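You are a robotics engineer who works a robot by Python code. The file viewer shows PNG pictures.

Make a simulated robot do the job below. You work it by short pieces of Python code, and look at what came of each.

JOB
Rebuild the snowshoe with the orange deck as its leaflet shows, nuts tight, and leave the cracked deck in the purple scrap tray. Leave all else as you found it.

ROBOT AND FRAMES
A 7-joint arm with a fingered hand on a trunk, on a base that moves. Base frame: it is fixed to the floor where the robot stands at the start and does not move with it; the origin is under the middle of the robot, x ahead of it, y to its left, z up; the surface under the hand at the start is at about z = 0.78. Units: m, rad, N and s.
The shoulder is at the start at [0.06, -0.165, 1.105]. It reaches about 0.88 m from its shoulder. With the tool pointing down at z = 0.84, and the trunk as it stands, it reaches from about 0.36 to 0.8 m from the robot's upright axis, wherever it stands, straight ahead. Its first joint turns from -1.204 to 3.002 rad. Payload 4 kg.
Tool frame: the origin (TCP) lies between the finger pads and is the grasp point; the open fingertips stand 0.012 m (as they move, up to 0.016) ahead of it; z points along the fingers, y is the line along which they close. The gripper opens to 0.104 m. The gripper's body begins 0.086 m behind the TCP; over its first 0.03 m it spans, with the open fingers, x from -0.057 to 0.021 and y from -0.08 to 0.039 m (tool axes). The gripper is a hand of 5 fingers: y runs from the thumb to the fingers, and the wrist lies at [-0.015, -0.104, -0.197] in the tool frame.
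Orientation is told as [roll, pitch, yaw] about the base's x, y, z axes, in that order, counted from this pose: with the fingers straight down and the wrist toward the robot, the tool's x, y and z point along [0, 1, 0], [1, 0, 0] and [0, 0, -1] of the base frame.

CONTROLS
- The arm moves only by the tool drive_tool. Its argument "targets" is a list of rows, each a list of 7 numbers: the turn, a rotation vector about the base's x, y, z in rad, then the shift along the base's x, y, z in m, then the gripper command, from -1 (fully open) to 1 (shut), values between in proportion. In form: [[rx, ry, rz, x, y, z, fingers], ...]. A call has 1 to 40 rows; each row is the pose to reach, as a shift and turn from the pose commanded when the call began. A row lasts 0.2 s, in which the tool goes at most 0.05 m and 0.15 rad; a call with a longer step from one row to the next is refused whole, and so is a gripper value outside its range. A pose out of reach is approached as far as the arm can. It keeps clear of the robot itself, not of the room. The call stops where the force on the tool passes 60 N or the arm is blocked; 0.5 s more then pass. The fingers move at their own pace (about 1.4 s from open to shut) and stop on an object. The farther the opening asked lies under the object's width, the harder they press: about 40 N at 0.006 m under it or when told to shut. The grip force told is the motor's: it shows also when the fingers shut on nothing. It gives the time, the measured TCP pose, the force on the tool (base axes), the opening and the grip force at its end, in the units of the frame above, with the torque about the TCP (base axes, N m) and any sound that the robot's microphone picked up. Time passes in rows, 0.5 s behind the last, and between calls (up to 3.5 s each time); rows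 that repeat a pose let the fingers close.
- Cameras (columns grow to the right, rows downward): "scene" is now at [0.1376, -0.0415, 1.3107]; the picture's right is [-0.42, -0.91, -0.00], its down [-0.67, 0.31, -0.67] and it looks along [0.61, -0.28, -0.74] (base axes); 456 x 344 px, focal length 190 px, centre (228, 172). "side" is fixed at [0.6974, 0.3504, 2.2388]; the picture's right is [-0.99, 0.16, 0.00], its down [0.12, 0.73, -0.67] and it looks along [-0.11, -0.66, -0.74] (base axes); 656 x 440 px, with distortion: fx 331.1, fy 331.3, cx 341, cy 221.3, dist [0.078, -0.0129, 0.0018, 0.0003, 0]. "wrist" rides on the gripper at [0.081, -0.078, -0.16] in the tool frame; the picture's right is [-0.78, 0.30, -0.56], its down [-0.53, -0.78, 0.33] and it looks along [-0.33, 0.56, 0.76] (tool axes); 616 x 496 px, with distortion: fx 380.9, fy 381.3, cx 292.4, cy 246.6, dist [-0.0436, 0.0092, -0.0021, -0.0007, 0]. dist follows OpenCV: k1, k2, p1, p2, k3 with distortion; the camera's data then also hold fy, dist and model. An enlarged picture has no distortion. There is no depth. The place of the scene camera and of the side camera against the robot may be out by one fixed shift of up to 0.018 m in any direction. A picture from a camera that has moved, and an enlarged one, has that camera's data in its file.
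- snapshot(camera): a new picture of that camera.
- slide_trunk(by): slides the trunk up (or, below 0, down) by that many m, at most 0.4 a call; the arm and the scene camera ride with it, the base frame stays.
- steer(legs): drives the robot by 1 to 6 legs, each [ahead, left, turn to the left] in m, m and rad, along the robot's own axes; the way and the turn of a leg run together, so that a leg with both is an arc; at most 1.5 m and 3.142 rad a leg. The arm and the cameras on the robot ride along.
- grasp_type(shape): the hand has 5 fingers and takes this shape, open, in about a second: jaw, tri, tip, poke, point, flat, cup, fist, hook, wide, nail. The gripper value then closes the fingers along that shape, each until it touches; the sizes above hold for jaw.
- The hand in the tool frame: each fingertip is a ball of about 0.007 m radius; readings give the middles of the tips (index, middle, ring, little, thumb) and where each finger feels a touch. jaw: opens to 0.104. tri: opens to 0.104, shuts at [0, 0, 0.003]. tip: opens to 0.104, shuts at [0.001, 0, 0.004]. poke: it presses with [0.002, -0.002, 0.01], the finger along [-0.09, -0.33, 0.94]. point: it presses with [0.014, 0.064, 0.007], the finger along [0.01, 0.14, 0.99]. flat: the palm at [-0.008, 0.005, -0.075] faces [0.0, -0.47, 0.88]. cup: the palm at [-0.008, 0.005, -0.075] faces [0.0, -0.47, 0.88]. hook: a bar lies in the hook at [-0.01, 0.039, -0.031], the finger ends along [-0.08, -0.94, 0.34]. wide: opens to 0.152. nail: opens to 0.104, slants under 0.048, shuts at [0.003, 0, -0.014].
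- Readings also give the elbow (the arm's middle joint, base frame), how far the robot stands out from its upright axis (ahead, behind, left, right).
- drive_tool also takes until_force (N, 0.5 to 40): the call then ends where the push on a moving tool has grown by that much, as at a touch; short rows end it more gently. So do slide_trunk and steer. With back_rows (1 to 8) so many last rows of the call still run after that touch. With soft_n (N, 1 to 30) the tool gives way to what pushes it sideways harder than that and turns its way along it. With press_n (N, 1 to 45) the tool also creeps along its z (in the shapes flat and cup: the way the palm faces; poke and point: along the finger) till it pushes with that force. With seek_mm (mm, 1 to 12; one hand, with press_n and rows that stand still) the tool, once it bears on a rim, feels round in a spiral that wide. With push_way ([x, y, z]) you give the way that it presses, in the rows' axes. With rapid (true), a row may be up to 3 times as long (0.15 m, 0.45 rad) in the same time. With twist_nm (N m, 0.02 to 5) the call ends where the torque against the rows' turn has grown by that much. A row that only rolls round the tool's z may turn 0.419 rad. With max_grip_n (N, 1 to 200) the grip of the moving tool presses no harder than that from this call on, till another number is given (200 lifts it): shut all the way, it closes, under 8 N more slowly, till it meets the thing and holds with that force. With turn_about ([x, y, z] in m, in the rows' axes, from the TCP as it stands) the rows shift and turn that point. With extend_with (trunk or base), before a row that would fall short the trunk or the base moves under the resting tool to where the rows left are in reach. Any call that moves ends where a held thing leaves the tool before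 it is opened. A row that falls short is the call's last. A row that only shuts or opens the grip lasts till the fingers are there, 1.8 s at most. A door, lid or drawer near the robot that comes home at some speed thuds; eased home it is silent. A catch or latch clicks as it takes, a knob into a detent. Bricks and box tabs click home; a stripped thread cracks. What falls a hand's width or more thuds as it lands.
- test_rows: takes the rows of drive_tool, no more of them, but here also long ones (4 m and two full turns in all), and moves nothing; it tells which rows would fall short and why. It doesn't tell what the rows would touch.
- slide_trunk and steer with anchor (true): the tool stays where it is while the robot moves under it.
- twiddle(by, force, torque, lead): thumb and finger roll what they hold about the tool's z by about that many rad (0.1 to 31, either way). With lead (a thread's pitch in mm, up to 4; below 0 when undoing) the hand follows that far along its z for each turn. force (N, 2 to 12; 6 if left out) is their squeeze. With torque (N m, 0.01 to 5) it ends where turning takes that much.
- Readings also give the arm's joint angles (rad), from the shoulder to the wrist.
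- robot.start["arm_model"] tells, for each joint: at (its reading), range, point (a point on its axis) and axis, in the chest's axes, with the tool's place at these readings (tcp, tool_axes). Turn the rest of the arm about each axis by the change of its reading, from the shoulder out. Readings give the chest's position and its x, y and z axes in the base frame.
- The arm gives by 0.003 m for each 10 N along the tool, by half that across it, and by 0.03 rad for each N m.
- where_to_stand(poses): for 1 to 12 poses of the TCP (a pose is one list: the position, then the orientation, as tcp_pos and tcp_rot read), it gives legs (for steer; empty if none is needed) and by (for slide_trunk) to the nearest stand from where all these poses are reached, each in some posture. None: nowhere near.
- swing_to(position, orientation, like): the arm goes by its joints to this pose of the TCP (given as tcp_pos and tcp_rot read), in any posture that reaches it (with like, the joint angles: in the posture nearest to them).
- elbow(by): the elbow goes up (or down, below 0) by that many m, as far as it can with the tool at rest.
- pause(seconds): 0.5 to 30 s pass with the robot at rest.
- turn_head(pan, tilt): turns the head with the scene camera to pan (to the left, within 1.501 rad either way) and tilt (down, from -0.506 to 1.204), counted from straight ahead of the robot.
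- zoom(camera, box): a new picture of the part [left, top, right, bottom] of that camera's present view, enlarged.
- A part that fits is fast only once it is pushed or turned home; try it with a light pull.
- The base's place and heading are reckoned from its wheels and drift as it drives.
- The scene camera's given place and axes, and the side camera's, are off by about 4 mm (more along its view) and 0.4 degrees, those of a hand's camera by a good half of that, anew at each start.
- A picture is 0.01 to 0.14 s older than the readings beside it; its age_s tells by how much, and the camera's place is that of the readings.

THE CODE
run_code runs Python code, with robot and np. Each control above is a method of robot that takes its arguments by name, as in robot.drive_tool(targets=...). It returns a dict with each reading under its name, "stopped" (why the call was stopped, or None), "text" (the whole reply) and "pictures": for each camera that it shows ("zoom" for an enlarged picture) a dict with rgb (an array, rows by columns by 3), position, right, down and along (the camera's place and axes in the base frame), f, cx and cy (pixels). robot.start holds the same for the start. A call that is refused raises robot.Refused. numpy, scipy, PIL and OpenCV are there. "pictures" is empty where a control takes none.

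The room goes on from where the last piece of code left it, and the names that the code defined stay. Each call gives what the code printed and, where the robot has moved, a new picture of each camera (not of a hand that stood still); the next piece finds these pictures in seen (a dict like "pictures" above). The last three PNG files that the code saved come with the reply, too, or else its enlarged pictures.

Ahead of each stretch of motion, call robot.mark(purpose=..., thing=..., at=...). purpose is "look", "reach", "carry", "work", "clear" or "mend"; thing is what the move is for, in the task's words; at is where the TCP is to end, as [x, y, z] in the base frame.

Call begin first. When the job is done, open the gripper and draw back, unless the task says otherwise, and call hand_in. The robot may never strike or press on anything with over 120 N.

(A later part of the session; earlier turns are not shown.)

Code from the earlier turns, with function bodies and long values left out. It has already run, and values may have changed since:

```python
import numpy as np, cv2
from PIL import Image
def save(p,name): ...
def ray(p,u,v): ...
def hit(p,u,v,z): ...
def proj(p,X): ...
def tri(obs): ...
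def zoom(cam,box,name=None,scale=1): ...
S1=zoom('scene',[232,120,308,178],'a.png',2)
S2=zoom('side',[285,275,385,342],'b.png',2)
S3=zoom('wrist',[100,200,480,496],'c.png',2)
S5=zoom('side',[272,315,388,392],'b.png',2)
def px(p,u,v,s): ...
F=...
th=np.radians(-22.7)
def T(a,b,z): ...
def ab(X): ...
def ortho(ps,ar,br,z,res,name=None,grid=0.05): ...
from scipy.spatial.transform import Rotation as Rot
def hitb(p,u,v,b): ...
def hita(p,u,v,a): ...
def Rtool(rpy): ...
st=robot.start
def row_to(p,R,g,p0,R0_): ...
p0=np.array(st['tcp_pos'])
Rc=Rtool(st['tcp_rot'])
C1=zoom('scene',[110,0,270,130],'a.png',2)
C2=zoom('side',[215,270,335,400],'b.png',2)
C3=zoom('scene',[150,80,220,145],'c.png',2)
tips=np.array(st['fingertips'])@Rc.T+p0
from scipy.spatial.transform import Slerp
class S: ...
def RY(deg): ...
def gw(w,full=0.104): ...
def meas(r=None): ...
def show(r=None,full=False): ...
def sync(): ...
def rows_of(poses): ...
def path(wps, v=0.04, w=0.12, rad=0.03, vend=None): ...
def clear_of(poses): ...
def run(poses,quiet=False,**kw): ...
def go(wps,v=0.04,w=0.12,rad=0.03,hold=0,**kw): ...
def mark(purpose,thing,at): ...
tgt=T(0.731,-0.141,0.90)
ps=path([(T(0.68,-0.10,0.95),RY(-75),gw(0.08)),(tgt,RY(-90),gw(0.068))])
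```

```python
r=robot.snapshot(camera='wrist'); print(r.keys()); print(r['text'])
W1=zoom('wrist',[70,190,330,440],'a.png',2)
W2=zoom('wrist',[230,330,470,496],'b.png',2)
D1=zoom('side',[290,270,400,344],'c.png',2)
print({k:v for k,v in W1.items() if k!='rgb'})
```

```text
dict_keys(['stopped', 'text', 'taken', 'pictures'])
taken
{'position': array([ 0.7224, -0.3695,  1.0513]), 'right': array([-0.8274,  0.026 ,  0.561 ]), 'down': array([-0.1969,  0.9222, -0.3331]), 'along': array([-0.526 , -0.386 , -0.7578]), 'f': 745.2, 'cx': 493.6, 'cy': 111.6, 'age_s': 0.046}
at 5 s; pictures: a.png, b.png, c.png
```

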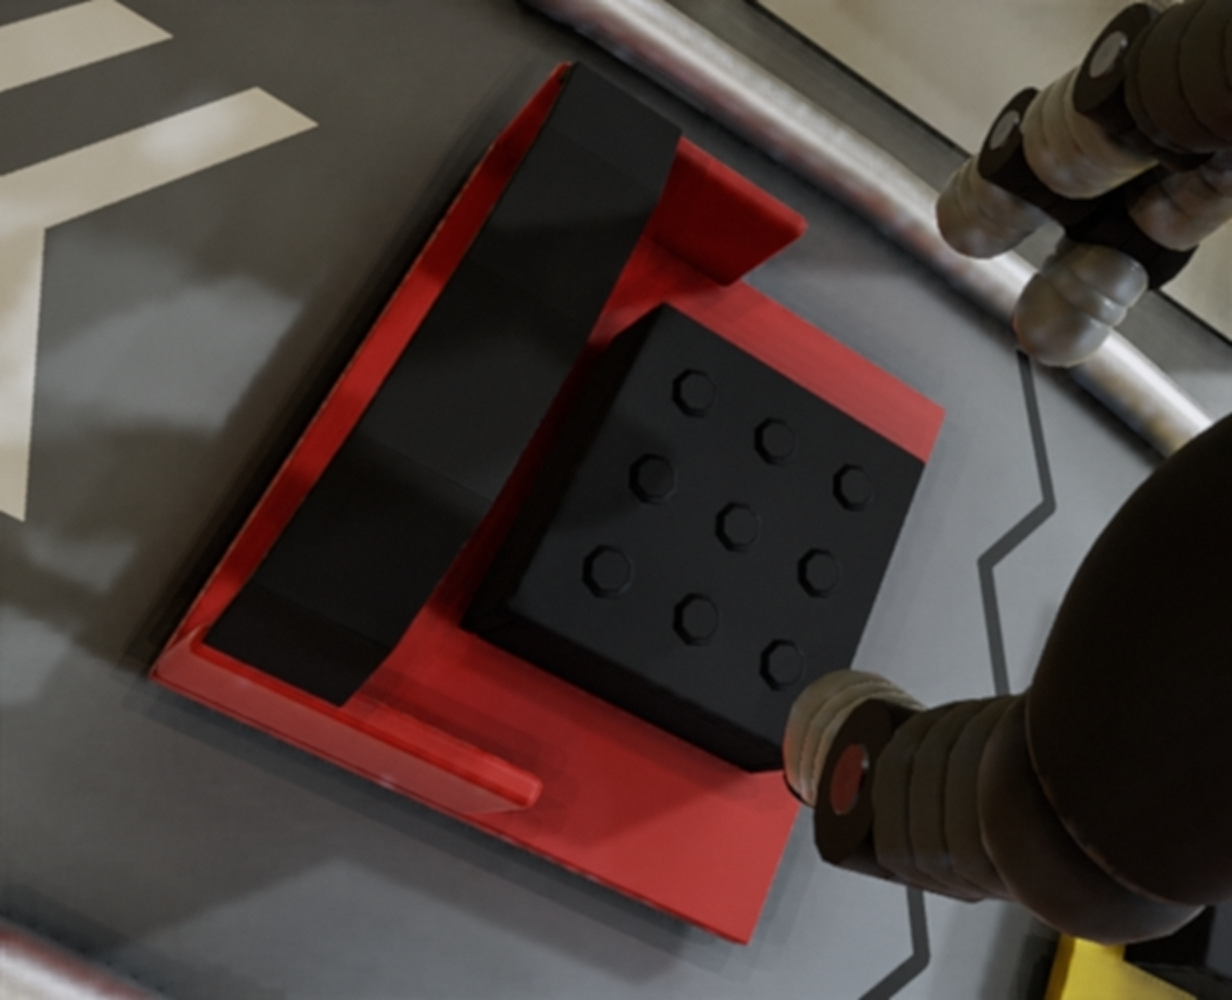

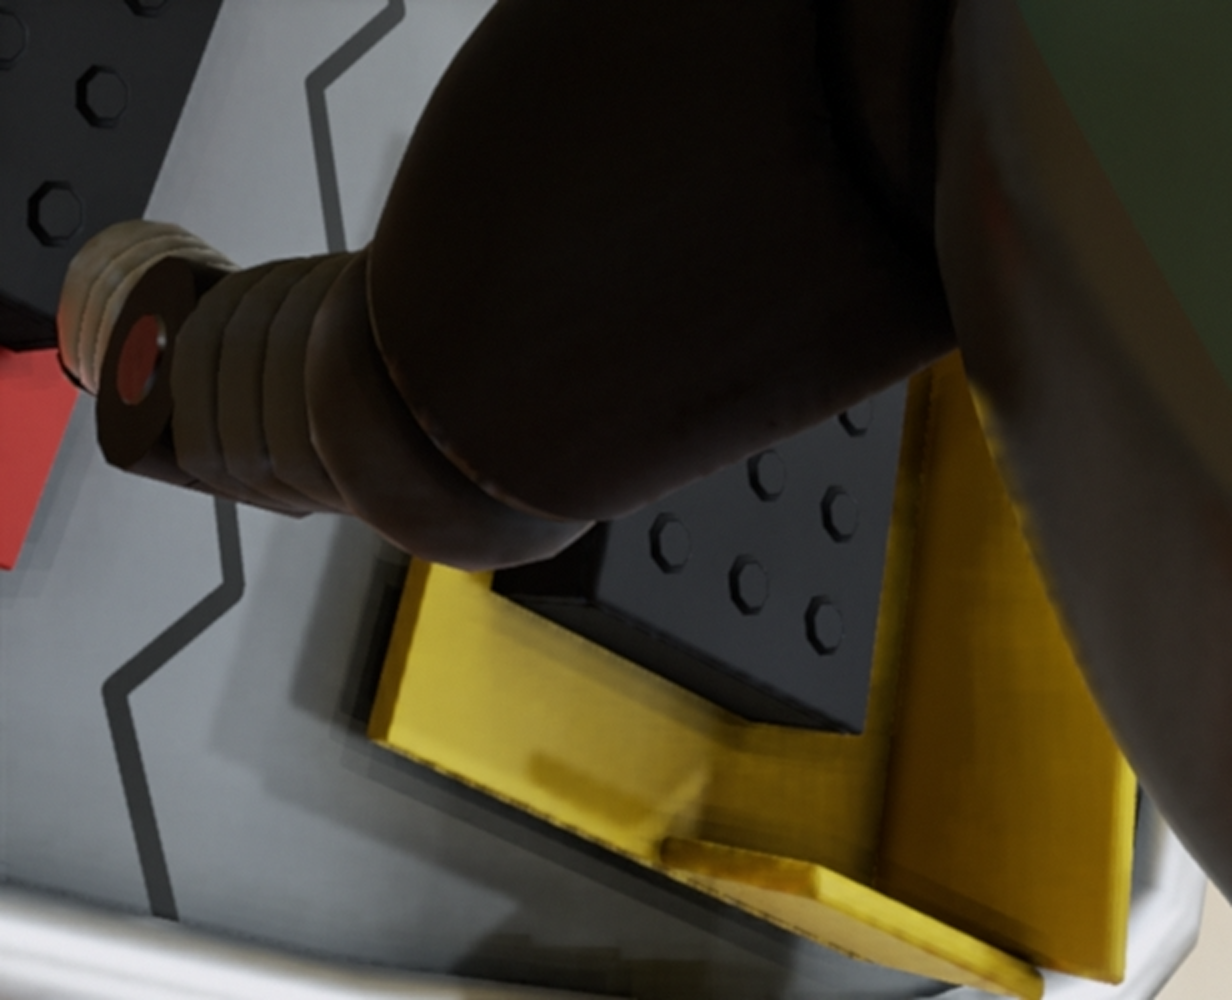

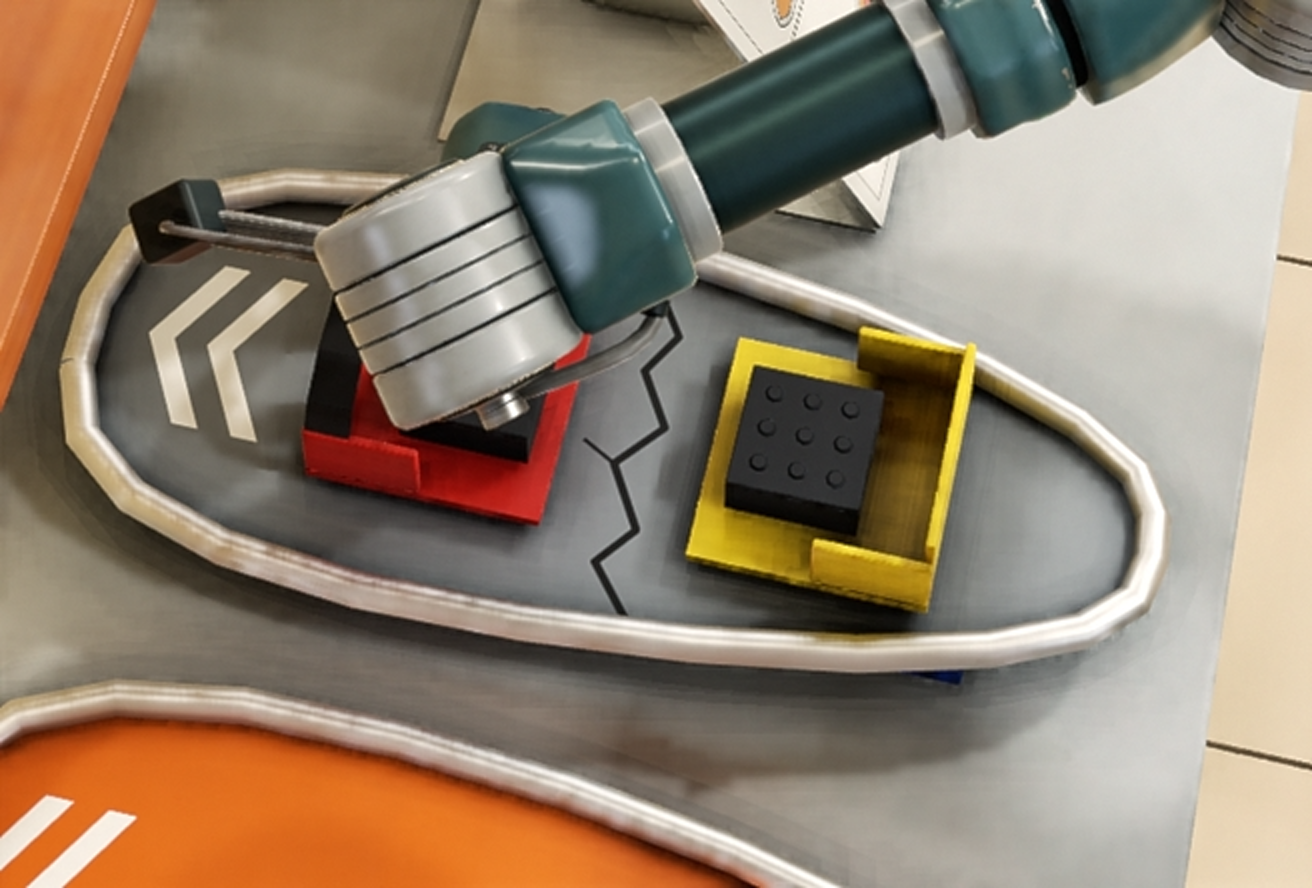

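```python
from scipy.optimize import least_squares
def kind(p):
    pos=np.array(p['position'])
    return 'side' if pos[2]>2 else ('scene' if abs(p['right'][2])<0.05 else 'wrist')
CAL={'scene':np.zeros(6),'side':np.zeros(6),'wrist':np.zeros(6),'shift':np.zeros(3)}
def cal(p,C=None):
    C=C or CAL;k=kind(p);c=C[k]
    M=np.array([p['right'],p['down'],p['along']],float).T
    u_,_,v_=np.linalg.svd(M);M=u_@v_
    pos=np.array(p['position'])+M@c[:3]+(C['shift'] if k!='wrist' else 0)
    M=M@Rot.from_rotvec(c[3:]).as_matrix()
    q=dict(p);q.update(position=pos,right=M[:,0],down=M[:,1],along=M[:,2]);return q
OBS={k:list(v) for k,v in F.items()}
def add(k,*o): OBS.setdefault(k,[]).extend(o)
add('redpad_c',px(W1,740,526,2)); add('redpad_fr',px(W1,665,304,2)); add('redpad_nr',px(W1,924,463,2)); add('redpad_fl',px(W1,511,609,2))
add('red_nl',px(W1,748,943,2)); add('red_nr',px(W1,944,409,2))
add('crack_1',px(W2,114,690,2),px(D1,596,562,2)); add('crack_2',px(W2,234,592,2),px(D1,636,528,2),px(S1,292,437,2),px(S2,764,519,2),px(W1,921,962,2),px(S3,828,958,2))
add('crack_4',px(W1,986,564,2),px(S1,493,408,2),px(S2,774,346,2)); add('crack_5',px(W1,1049,508,2),px(S1,555,427,2),px(S2,812,305,2))
add('yelpad_c',px(W2,769,474,2),px(D1,805,435,2)); add('yelpad_fl',px(W2,599,600,2)); add('yelpad_nl',px(W2,863,733,2)); add('yel_fl',px(W2,386,740,2))
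add('gchevR',px(W1,319,125,2),px(S2,404,248,2),px(S1,436,142,2)); add('gchevL',px(W1,25,521,2),px(S2,347,422,2),px(S1,241,146,2))
FIX=[] # (pic,u,v,X,sigma)
def tipobs(pic,r,i,u,v,s=2):
    p,R=meas(r); FIX.append(px(pic,u,v,s)+(p+R@np.array(r['fingertips'][i]),))
print(proj(W1,meas()[0]+np.array(S.r['fingertips'])@meas()[1].T)*2)
def bundle(verbose=True):
    keys=list(OBS);X0=np.array([tri([(cal(p),u,v) for p,u,v in OBS[k]])[0] for k in keys])
    def un(x): return {'scene':x[:6],'side':x[6:12],'wrist':x[12:18],'shift':x[18:21]}
    def res(x):
        C=un(x);X=x[21:].reshape(-1,3);o=[];cache={}
        def cc(p):
            if id(p) not in cache: cache[id(p)]=cal(p,C)
            return cache[id(p)]
        for k,Xk in zip(keys,X):
            for p,u,v in OBS[k]:
                d=np.linalg.norm(Xk-np.array(p['position']));o+=list((proj(cc(p),Xk)[0]-[u,v])/p['f']*d/0.0005)
        for p,u,v,Xk in FIX:
            d=np.linalg.norm(Xk-np.array(p['position']));o+=list((proj(cc(p),Xk)[0]-[u,v])/p['f']*d/0.001)
        o+=list(x[:6]/([.004,.004,.006]+[.007]*3))+list(x[6:12]/([.004,.004,.006]+[.007]*3))+list(x[12:18]/([.002,.002,.003]+[.004]*3))+list(x[18:21]/.01)
        return np.array(o)
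    s=least_squares(res,np.r_[CAL['scene'],CAL['side'],CAL['wrist'],CAL['shift'],X0.ravel()],loss='soft_l1',x_scale=0.001)
    CAL.update(un(s.x.copy()));PT=dict(zip(keys,s.x[21:].reshape(-1,3)))
    if verbose:
        print('rms',np.sqrt(np.mean(s.fun**2)));print({k:np.round(v,4) for k,v in CAL.items()})
        for k in keys: print(k,np.round(ab(PT[k]),4),max(np.abs(proj(cal(p),PT[k])[0]-[u,v]).max() for p,u,v in OBS[k]).round(1))
    return PT
PT=bundle()
```

```text
[[ 970.21793897  227.31728139]
 [1055.67391396  327.91831206]
 [1398.08343514  574.203846  ]
 [1534.58883519  633.04385922]
 [ 833.10695646  745.25243401]]
rms 0.6966315329671855
{'scene': array([ 0.0008, -0.0023,  0.0016, -0.0007, -0.001 ,  0.0028]), 'side': array([ 0.0016,  0.0027, -0.0011,  0.0031, -0.002 ,  0.0002]), 'wrist': array([ 0.0007,  0.0003, -0.0001, -0.0022,  0.0025, -0.0006]), 'shift': array([ 0.0016,  0.0047, -0.0021])}
h1 [0.7553 0.0843 0.8071] 0.4
h2 [0.7371 0.0844 0.8072] 0.5
h3 [0.6077 0.0846 0.8065] 0.3
h4 [0.5897 0.0847 0.8065] 0.4
chevL [0.8194 0.1202 0.807 ] 0.7
chevR [0.8192 0.0476 0.8067] 0.2
redpad_c [ 0.7374 -0.1401  0.847 ] 1.5
redpad_nl [ 0.7113 -0.1158  0.844 ] 2.4
redpad_fl [ 0.7619 -0.1149  0.8462] 0.5
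red_nl [ 0.7013 -0.0924  0.8239] 2.3
crack_tip [ 0.6933 -0.1356  0.8144] 0.3
crack_1 [ 0.6774 -0.0861  0.8143] 1.1
redpad_nr [ 0.7109 -0.1663  0.8445] 1.2
redpad_fr [ 0.7622 -0.1661  0.8457] 0.6
red_nr [ 0.7011 -0.1883  0.824 ] 0.8
yelpad_c [ 0.607  -0.1399  0.8473] 0.4
yelpad_fl [ 0.6321 -0.1144  0.8467] 0.5
yelpad_fr [ 0.6322 -0.1656  0.8459] 0.8
yelpad_nr [ 0.5814 -0.1661  0.8443] 0.7
yelpad_nl [ 0.581  -0.1146  0.8458] 2.2
yel_fl [ 0.6426 -0.0926  0.8245] 1.0
yel_fr [ 0.6427 -0.1883  0.8243] 0.7
leaf [ 0.7906 -0.2716  0.7859] 0.2
crack_2 [ 0.6651 -0.1025  0.8147] 1.4
crack_4 [ 0.677  -0.17    0.8141] 1.0
crack_5 [ 0.6672 -0.1881  0.8143] 0.6
gchevR [ 0.8186 -0.1765  0.8148] 0.1
gchevL [ 0.8187 -0.1046  0.8148] 1.0
at 5 s; pictures: none, as the robot has not moved
```

```python
sync()
BC=-0.1403
go([(T(0.7275,BC,0.841),RY(-90),gw(0.066))],v=0.02,until_force=6)
if not S.r['stopped']:
    run([(S.p,S.R,1.0)],max_grip_n=25)
show(full=True)
W=zoom('wrist',[130,160,430,430],'a.png',2)
```

```text
t 8.2 stop None | abz [ 0.7265 -0.1407  0.8468] rot(a,b,z) [-0.11  0.23  0.11] cmd [ 0.7275 -0.1403  0.841 ] | F [ 0.1 -0.1 -0.6] M [0.   0.02 0.02] w 0.0697 grip 0.1
    joints allow a turn about the tool's z of: [0.524, -1.92]
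t 9.7 stop None | abz [ 0.7272 -0.1427  0.8456] rot(a,b,z) [-0.11  0.11 -0.  ] cmd [ 0.7275 -0.1403  0.841 ] | F [-0.5 -1.  -0.1] M [-0.01 -0.03 -0.03] w 0.046 grip 24.9
    mean force: [-0.13, -0.23, 0.08]
    touch: [[0.0089, 0.0254, 0.0038], [-0.0081, 0.0254, 0.0043], -, -, [-0.0007, -0.0274, 0.0026]]
    joints allow a turn about the tool's z of: [0.524, -1.92]
t 9.7 stop None | abz [ 0.7272 -0.1427  0.8456] rot(a,b,z) [-0.11  0.11 -0.  ] cmd [ 0.7275 -0.1403  0.841 ] | F [-0.5 -1.  -0.1] M [-0.01 -0.03 -0.03] w 0.046 grip 24.9
time_s: 9.7
tcp_pos: [0.6158, -0.4123, 0.8456]
tcp_rot: [-0.002, -0.002, -1.967]
ft_force: [-0.8, -0.7, -0.1]
mean force: [-0.13, -0.23, 0.08]
moment: [-0.02, -0.02, -0.03]
width: 0.046
grip_force: 24.9
shape: tri
fingertips: [[0.0088, 0.03, 0.0047], [-0.0081, 0.0299, 0.0042], [-0.0253, -0.0066, -0.0571], [-0.0361, -0.0074, -0.0627], [0.0002, -0.0318, 0.0031]]
touch: [[0.0089, 0.0254, 0.0038], [-0.0081, 0.0254, 0.0043], -, -, [-0.0007, -0.0274, 0.0026]]
joint angles: [1.641, 0.693, -1.937, 0.995, -1.854, 1.744, -0.894]
elbow: [0.3338, -0.369, 1.1157]
joints allow a turn about the tool's z of: [0.524, -1.92]
trunk travel left (down, up): [-0.6, 0.31]
robot x, y, heading: [0.0018, -0.0006, -0.002]
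stands out: [0.698, 0.24, 0.24, 0.471]
chest position: [0.0038, -0.0033, 1.1038]
chest axes: [[1.0, -0.0002, -0.0032], [0.0002, 1.0, 0.0035], [0.0032, -0.0035, 1.0]]
head pan, tilt: [-0.429, 0.831]
at 10 s; pictures: scene, wrist, side, a.png
```

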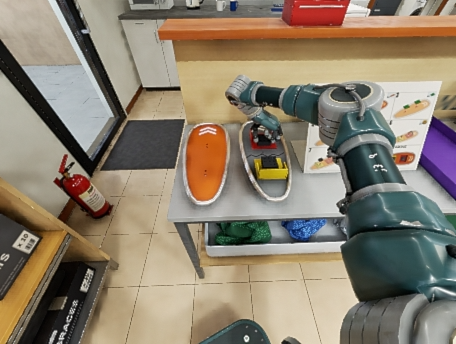

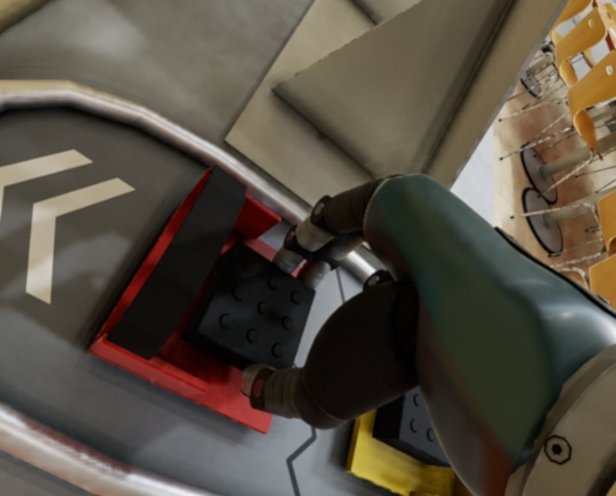

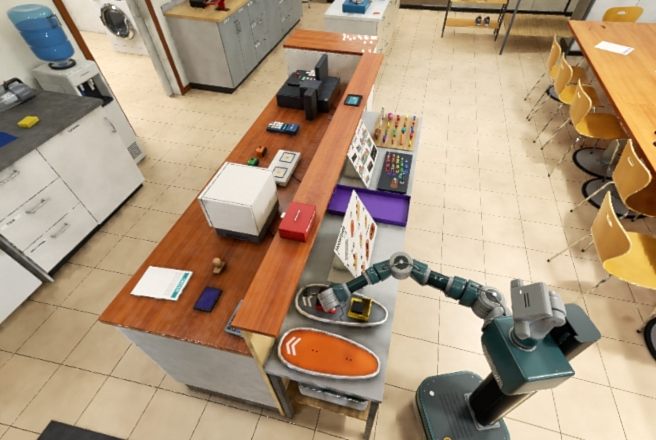

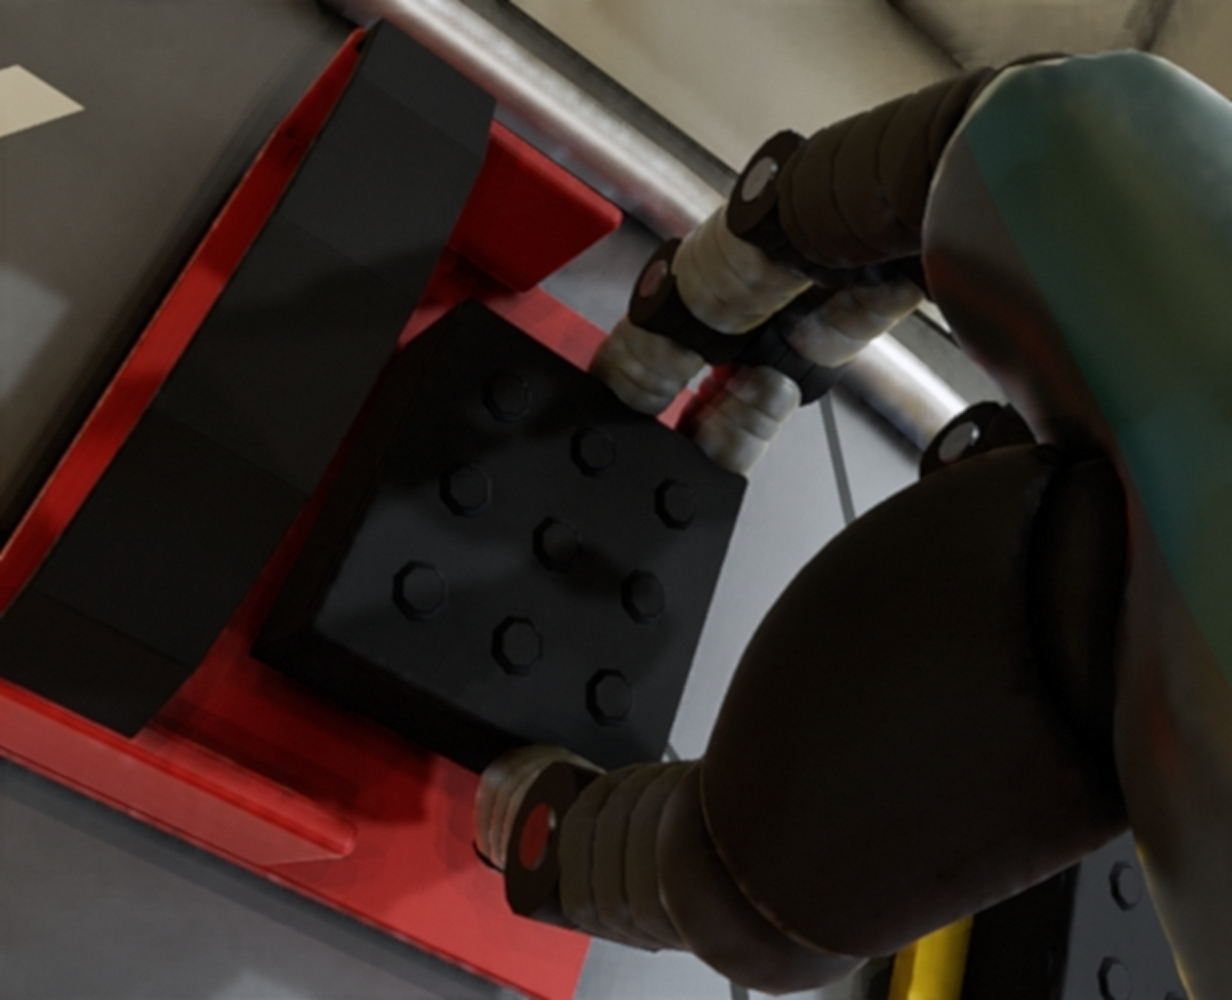

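```python
S.p=T(0.7277,-0.1418,0.8457); S.R=RY(-90)
PICK={'padR':S.p.copy()}
mark('carry','black pad of the red binding',T(0.475,-0.67,0.805))
run([(S.p+[0,0,dz],S.R,1.0) for dz in (0.002,0.004,0.007,0.011,0.016,0.021,0.026,0.031,0.036)],until_force=22)
W=zoom('wrist',[130,160,430,430],'a.png',2)
Q=zoom('scene',[232,110,308,168],'b.png',2)
```

```text
t 11.9 stop None | abz [ 0.7278 -0.1412  0.8795] rot(a,b,z) [-0.11  0.17  0.11] cmd [ 0.7277 -0.1418  0.8817] | F [ 0.2  0.2 -0.5] M [ 0.    0.   -0.02] w 0.0407 grip 24.5
    touch: [[0.0073, 0.0246, 0.0042], [-0.0084, 0.025, 0.004], -, -, [-0.0005, -0.0269, 0.0036]]
    joints allow a turn about the tool's z of: [0.524, -1.92]
    heard: pop
at 12 s; pictures: scene, wrist, side, a.png, b.png
```

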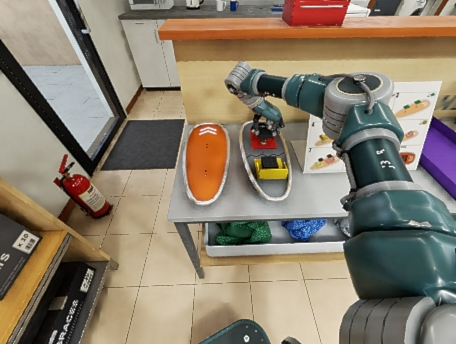

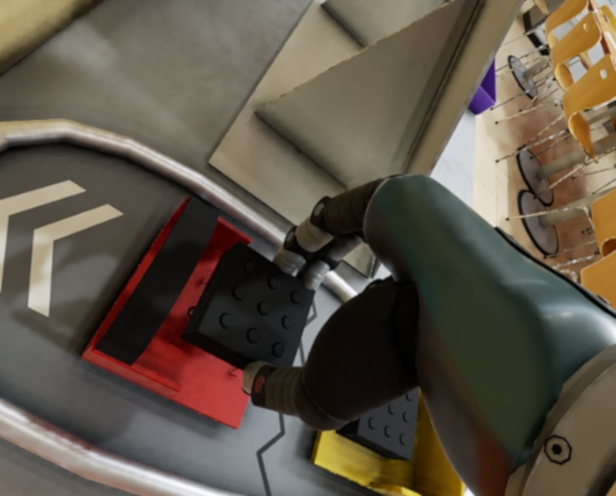

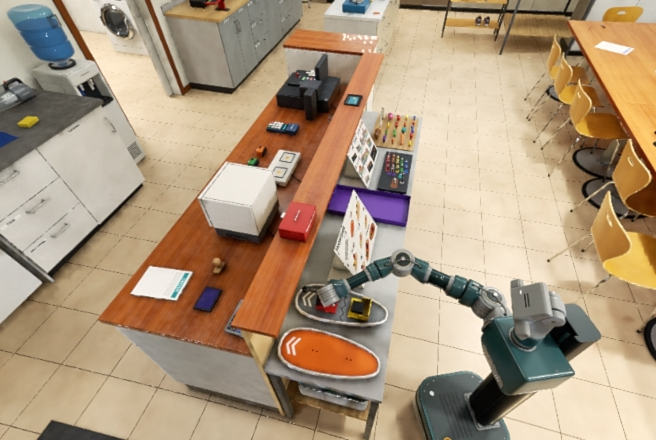

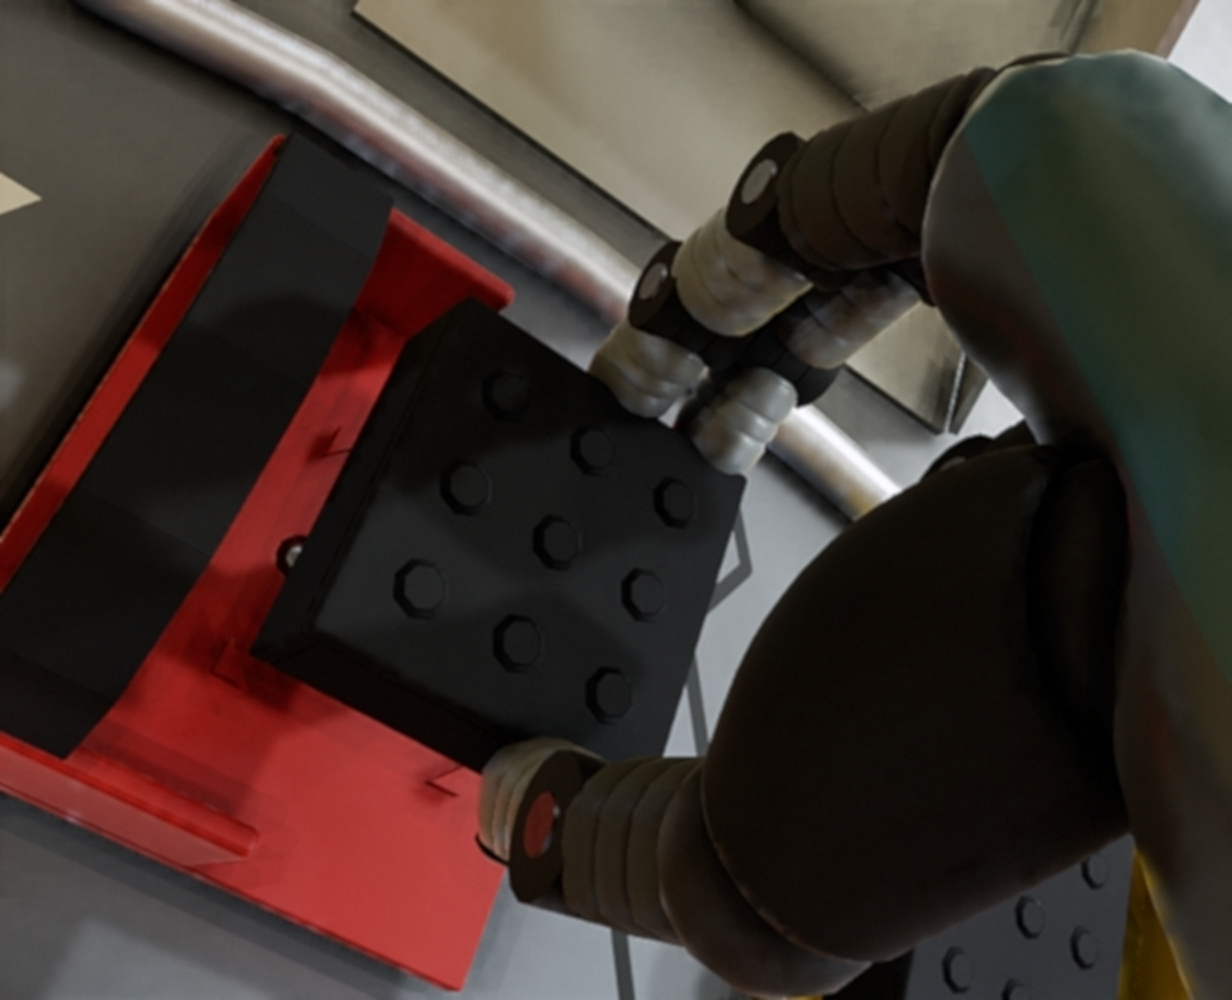

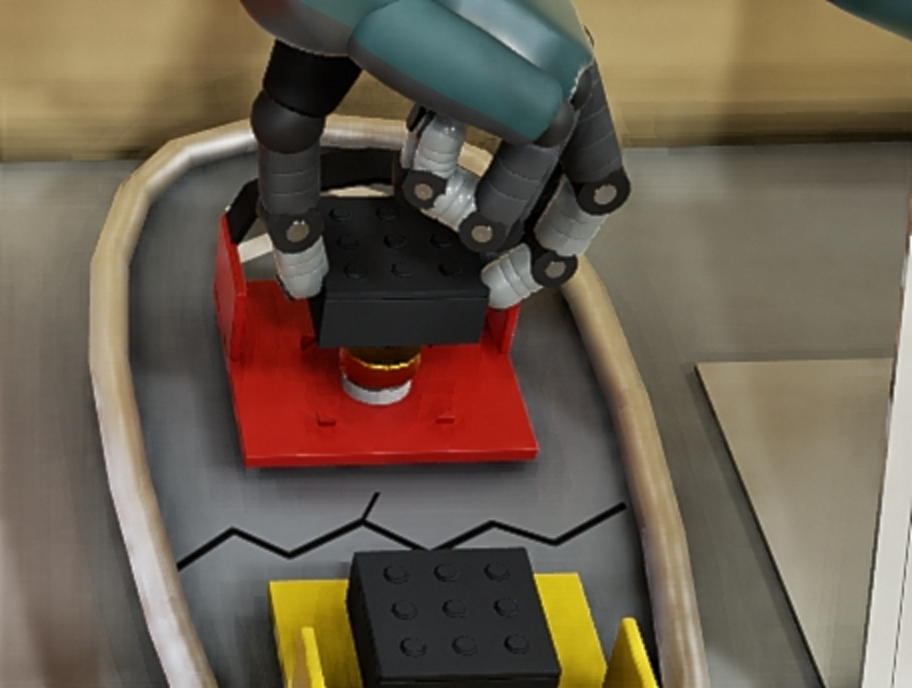

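```python
def down(dz,step=0.0015,f=3,g=None,**kw):
    n=int(np.ceil(dz/step)); g=S.g if g is None else g
    return run([(S.p-[0,0,dz*(i+1)/n],S.R,g) for i in range(n)],until_force=f,**kw)
wps=[(T(0.70,-0.15,0.915),None,None),(T(0.54,-0.27,0.915),None,None),(T(0.535,-0.62,0.87),None,None),(T(0.542,-0.645,0.84),None,None),(T(0.542,-0.645,0.812),None,None,0.02)]
ps=path(wps,rad=0.06); print(clear_of(ps),robot.test_rows(targets=rows_of(ps))['text'])
go(wps,rad=0.06)
down(0.014)
show(full=True)
```

```text
{'leaflet': (0.027, 'fing'), 'counter': (0.049, 'cam'), 'panel': (0.097, 'cam')} every row is in reach
fingertips at the last pose, as now bent (base frame): [[0.247, -0.834, 0.807], [0.232, -0.827, 0.807], [0.229, -0.789, 0.876], [0.218, -0.785, 0.882], [0.263, -0.774, 0.808]]
t 16.7 stop None | abz [ 0.5435 -0.6429  0.8105] rot(a,b,z) [ 0.11 -0.06  0.17] cmd [ 0.542 -0.645  0.812] | F [-0.3 -0.2 -0.5] M [ 0.01  0.01 -0.01] w 0.0407 grip 25.0
    touch: [[0.0084, 0.0253, 0.0043], [-0.0079, 0.0249, 0.0042], -, -, [0.0012, -0.0268, 0.0029]]
    joints allow a turn about the tool's z of: [0.698, -1.047]
t 18.9 stop stopped in row 9: the force on the tool changed by as much as was asked; the commanded pose now lies on the row's line, as far along as the tool got | abz [ 0.5422 -0.645   0.8036] rot(a,b,z) [ 0.   -0.06  0.17] cmd [ 0.5422 -0.645   0.8036] | F [ 0.6 -0.3  0.3] M [-0.05 -0.   -0.03] w 0.0406 grip 25.5
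    touch: [[0.0077, 0.0253, 0.0035], [-0.0072, 0.0252, 0.0045], -, -, [0.0, -0.0272, 0.0035]]
    joints allow a turn about the tool's z of: [0.698, -1.047]
    stopped in row 9: the force on the tool changed by as much as was asked; the commanded pose now lies on the row's line, as far along as the tool got
t 18.9 stop stopped in row 9: the force on the tool changed by as much as was asked; the commanded pose now lies on the row's line, as far along as the tool got | abz [ 0.5422 -0.645   0.8036] rot(a,b,z) [ 0.   -0.06  0.17] cmd [ 0.5422 -0.645   0.8036] | F [ 0.6 -0.3  0.3] M [-0.05 -0.   -0.03] w 0.0406 grip 25.5
time_s: 18.9
tcp_pos: [0.2513, -0.8043, 0.8036]
tcp_rot: [0.001, 0.0, -1.964]
ft_force: [0.4, -0.5, 0.3]
moment: [-0.05, 0.02, -0.03]
width: 0.0406
grip_force: 25.5
shape: tri
fingertips: [[0.0091, 0.0293, 0.004], [-0.0083, 0.0288, 0.0042], [-0.025, -0.0035, -0.0643], [-0.0369, -0.005, -0.0717], [0.0004, -0.0319, 0.0029]]
touch: [[0.0077, 0.0253, 0.0035], [-0.0072, 0.0252, 0.0045], -, -, [0.0, -0.0272, 0.0035]]
joint angles: [1.934, 1.716, -2.19, 1.103, -2.173, 1.239, -1.578]
elbow: [0.0331, -0.5046, 1.0817]
joints allow a turn about the tool's z of: [0.698, -1.047]
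trunk travel left (down, up): [-0.6, 0.31]
robot x, y, heading: [0.0018, -0.0006, -0.002]
stands out: [0.332, 0.24, 0.24, 0.863]
chest position: [0.0006, -0.0052, 1.1048]
chest axes: [[1.0, 0.0, -0.0005], [0.0, 1.0, 0.0049], [0.0005, -0.0049, 1.0]]
head pan, tilt: [-0.429, 0.831]
stopped in row 9: the force on the tool changed by as much as was asked; the commanded pose now lies on the row's line, as far along as the tool got
at 19 s; pictures: scene, wrist, side
```

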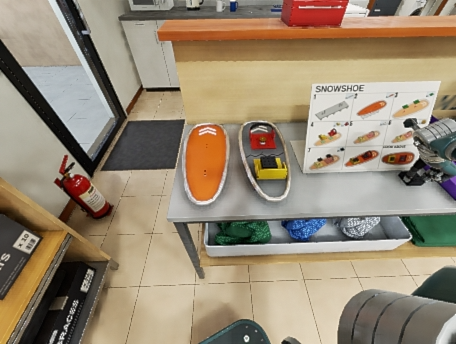

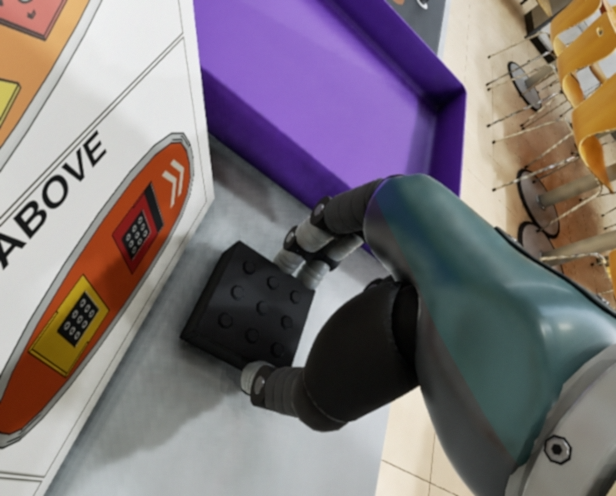

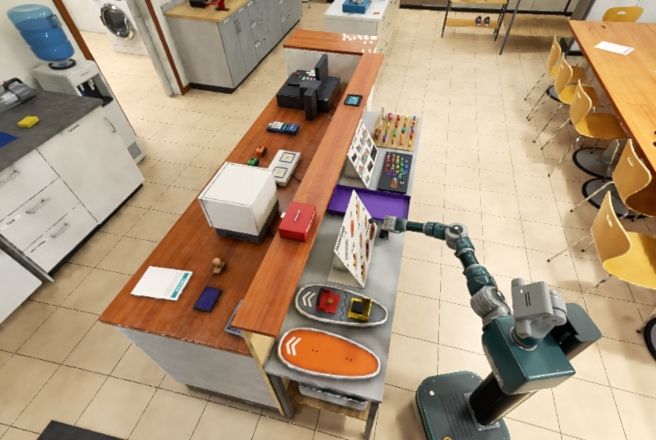

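```python
PLACE={'padR':S.p.copy()}
def mosaic(cam,corners,boxes,W,Hh):
    uu,vv=np.meshgrid(np.linspace(0,1,W),np.linspace(0,1,Hh))
    c=[np.array(x) for x in corners]
    X=(c[0][None,None]*((1-uu)*(1-vv))[...,None]+c[1][None,None]*(uu*(1-vv))[...,None]+c[2][None,None]*(uu*vv)[...,None]+c[3][None,None]*((1-uu)*vv)[...,None])
    out=np.zeros((Hh,W,3),np.float32);wt=np.zeros((Hh,W,1),np.float32)
    for b in boxes:
        Zp=cal(zoom(cam,b));h,w=Zp['rgb'].shape[:2]
        m=proj(Zp,X.reshape(-1,3)).reshape(Hh,W,2).astype(np.float32)
        im=cv2.remap(Zp['rgb'],m[...,0],m[...,1],cv2.INTER_CUBIC).astype(np.float32)
        k=((m[...,0]>2)&(m[...,0]<w-3)&(m[...,1]>2)&(m[...,1]<h-3))[...,None]
        out+=im*k;wt+=k
    return (out/np.maximum(wt,1)).astype(np.uint8)
im=mosaic('scene',[T(.747,-.27,1.05),T(.747,-.69,1.05),T(.597,-.69,.79),T(.597,-.27,.79)],[[x,y,x+76,y+57] for x in (298,335,370) for y in (78,100,122)],1400,1000)
Image.fromarray(im).save('a.png')
N1=zoom('scene',[238,115,290,155],'b.png',2.5)
N2=zoom('side',[305,283,355,318],'c.png',2)
```

```text
at 19 s; pictures: a.png, b.png, c.png
```

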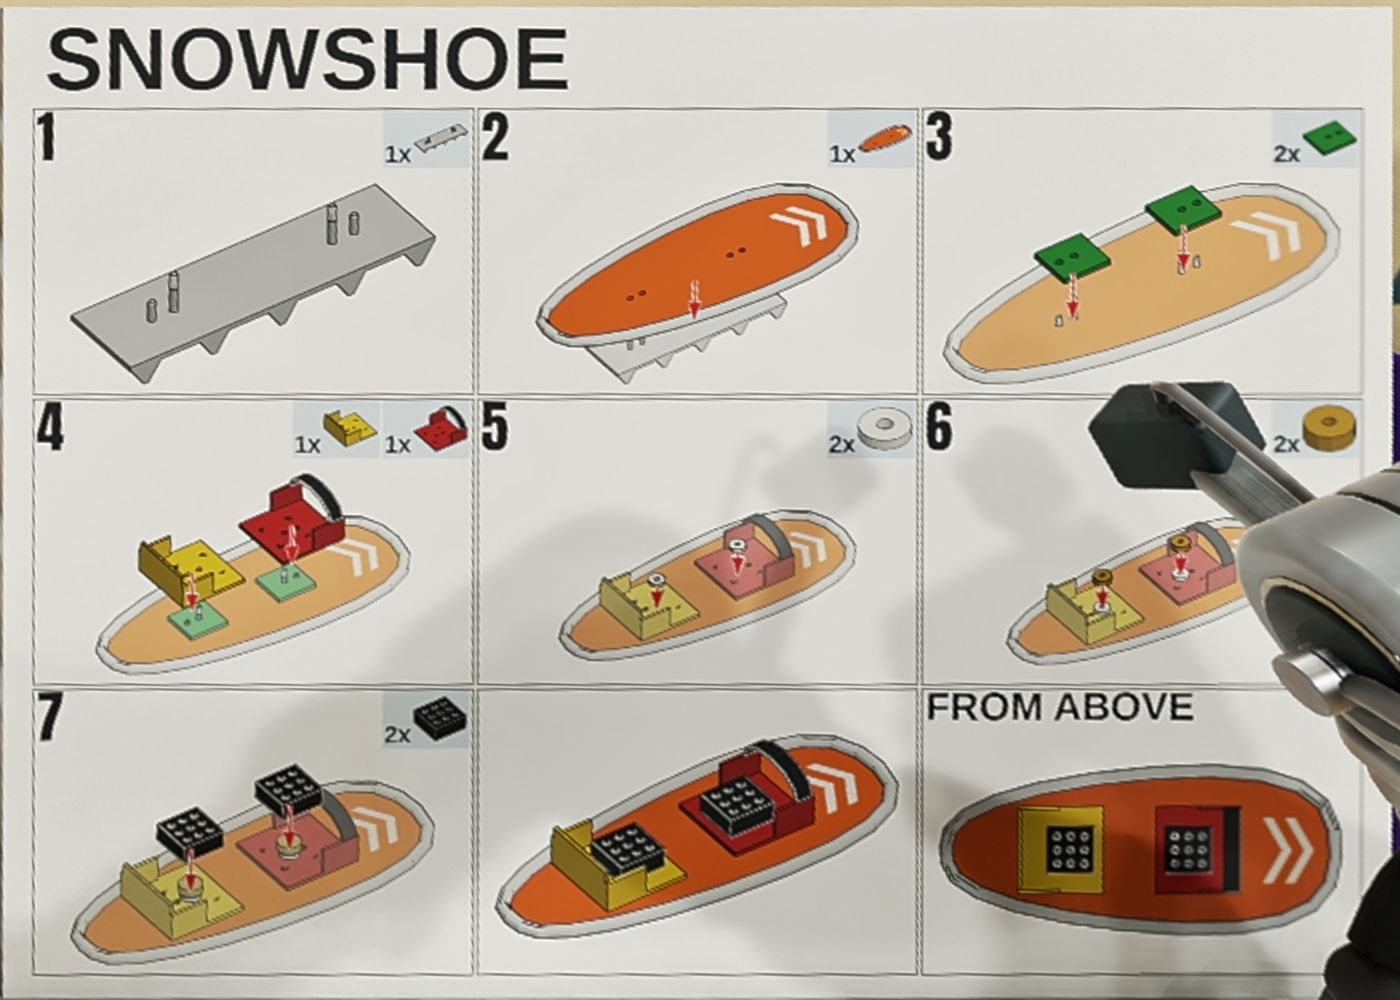

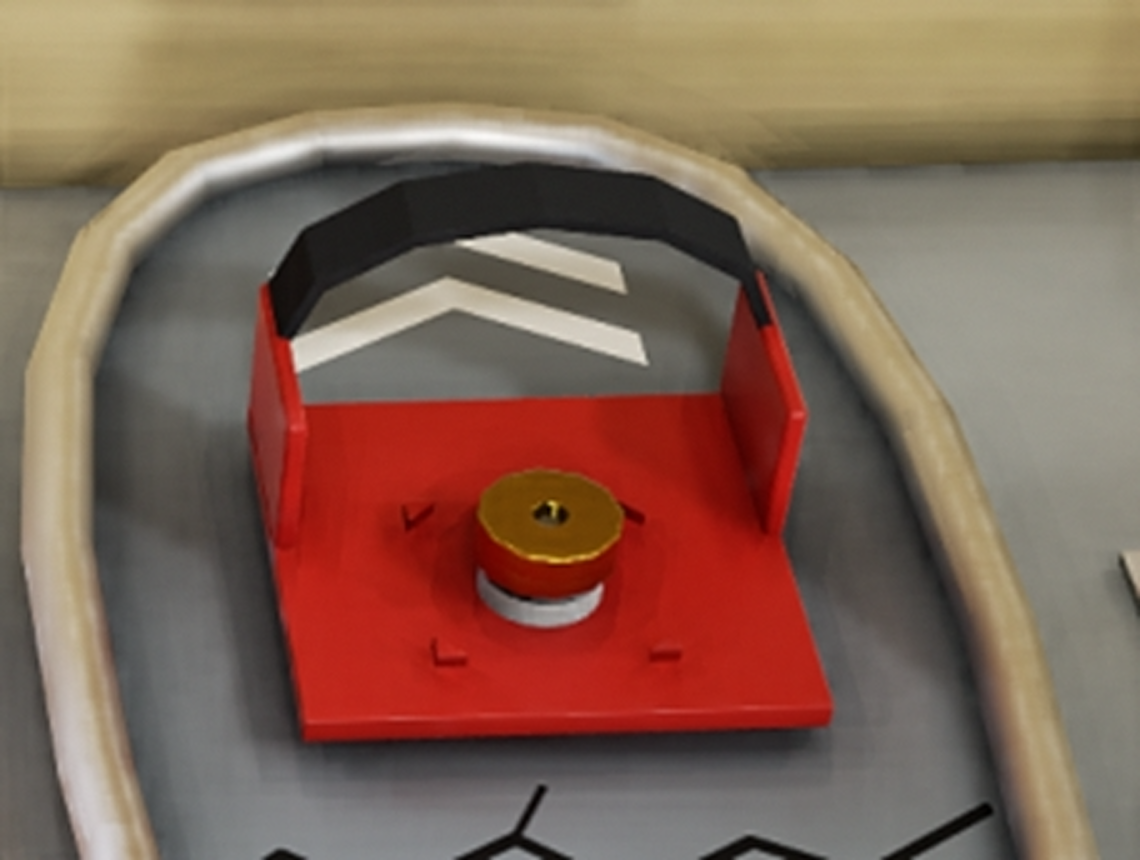

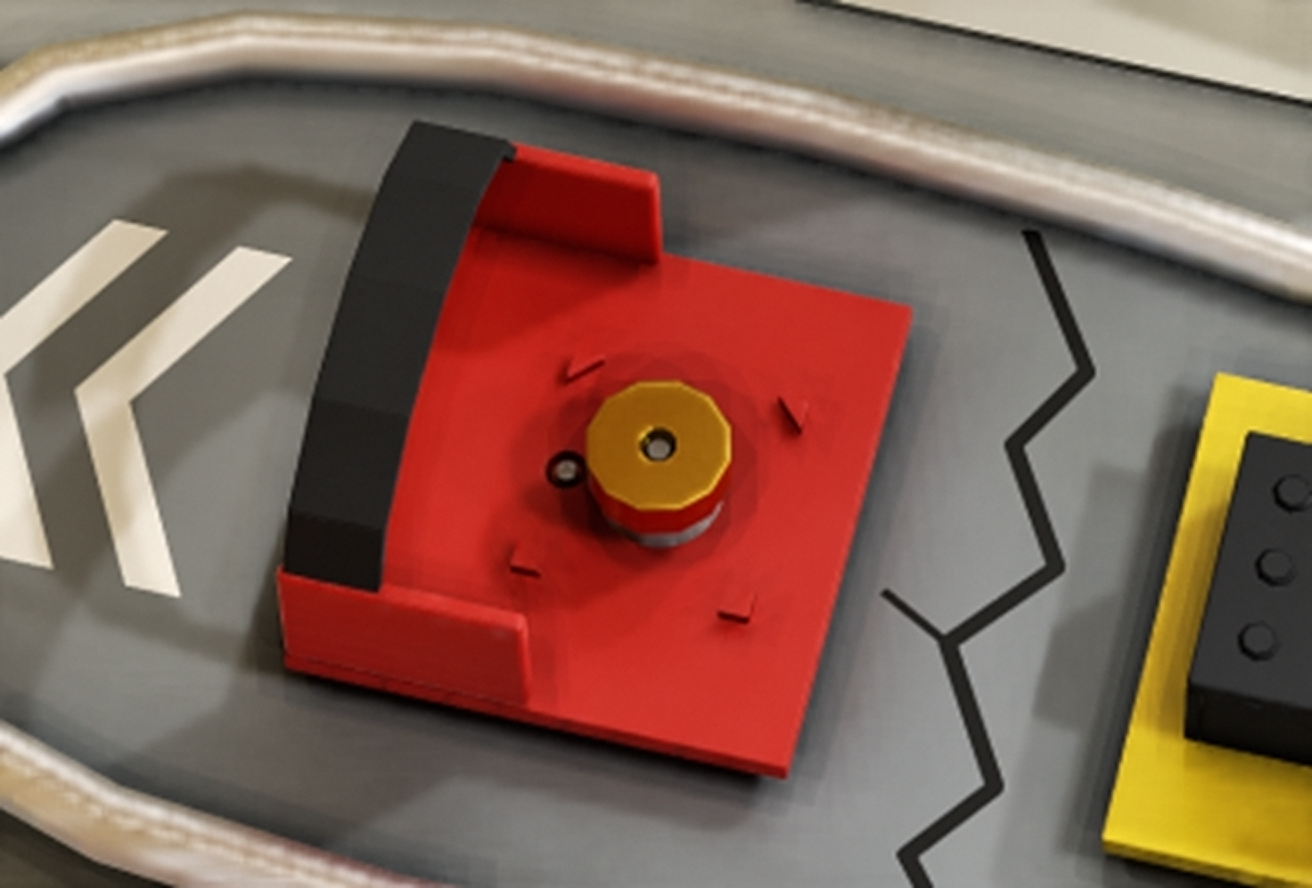

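```python
mark('clear','black pad of the red binding',S.p+[0,0,0.04])
run([(S.p,S.R,gw(0.068))],quiet=True)
mark('reach','black pad on the yellow binding',T(0.6145,BC,0.8425))
go([(S.p+[0,0,0.05],None,None,0.025),(T(0.54,-0.30,0.905),None,None),(T(0.6145,BC,0.905),None,None),(T(0.6145,BC,0.865),None,None,0.025)],rad=0.04)
W3=zoom('wrist',[130,180,400,450],'a.png',2)
Q=zoom('scene',[232,125,308,183],'b.png',2)
Q2=zoom('side',[350,205,420,255],'c.png',1)
```

```text
t 25.1 stop None | abz [ 0.6147 -0.1397  0.8638] rot(a,b,z) [0.11 0.   0.17] cmd [ 0.6145 -0.1403  0.865 ] | F [-0.4 -0.3 -0.3] M [-0.   -0.02  0.  ] w 0.0695 grip 0.1
    joints allow a turn about the tool's z of: [3.84, -2.094]
at 25 s; pictures: scene, wrist, side, a.png, b.png, c.png
```

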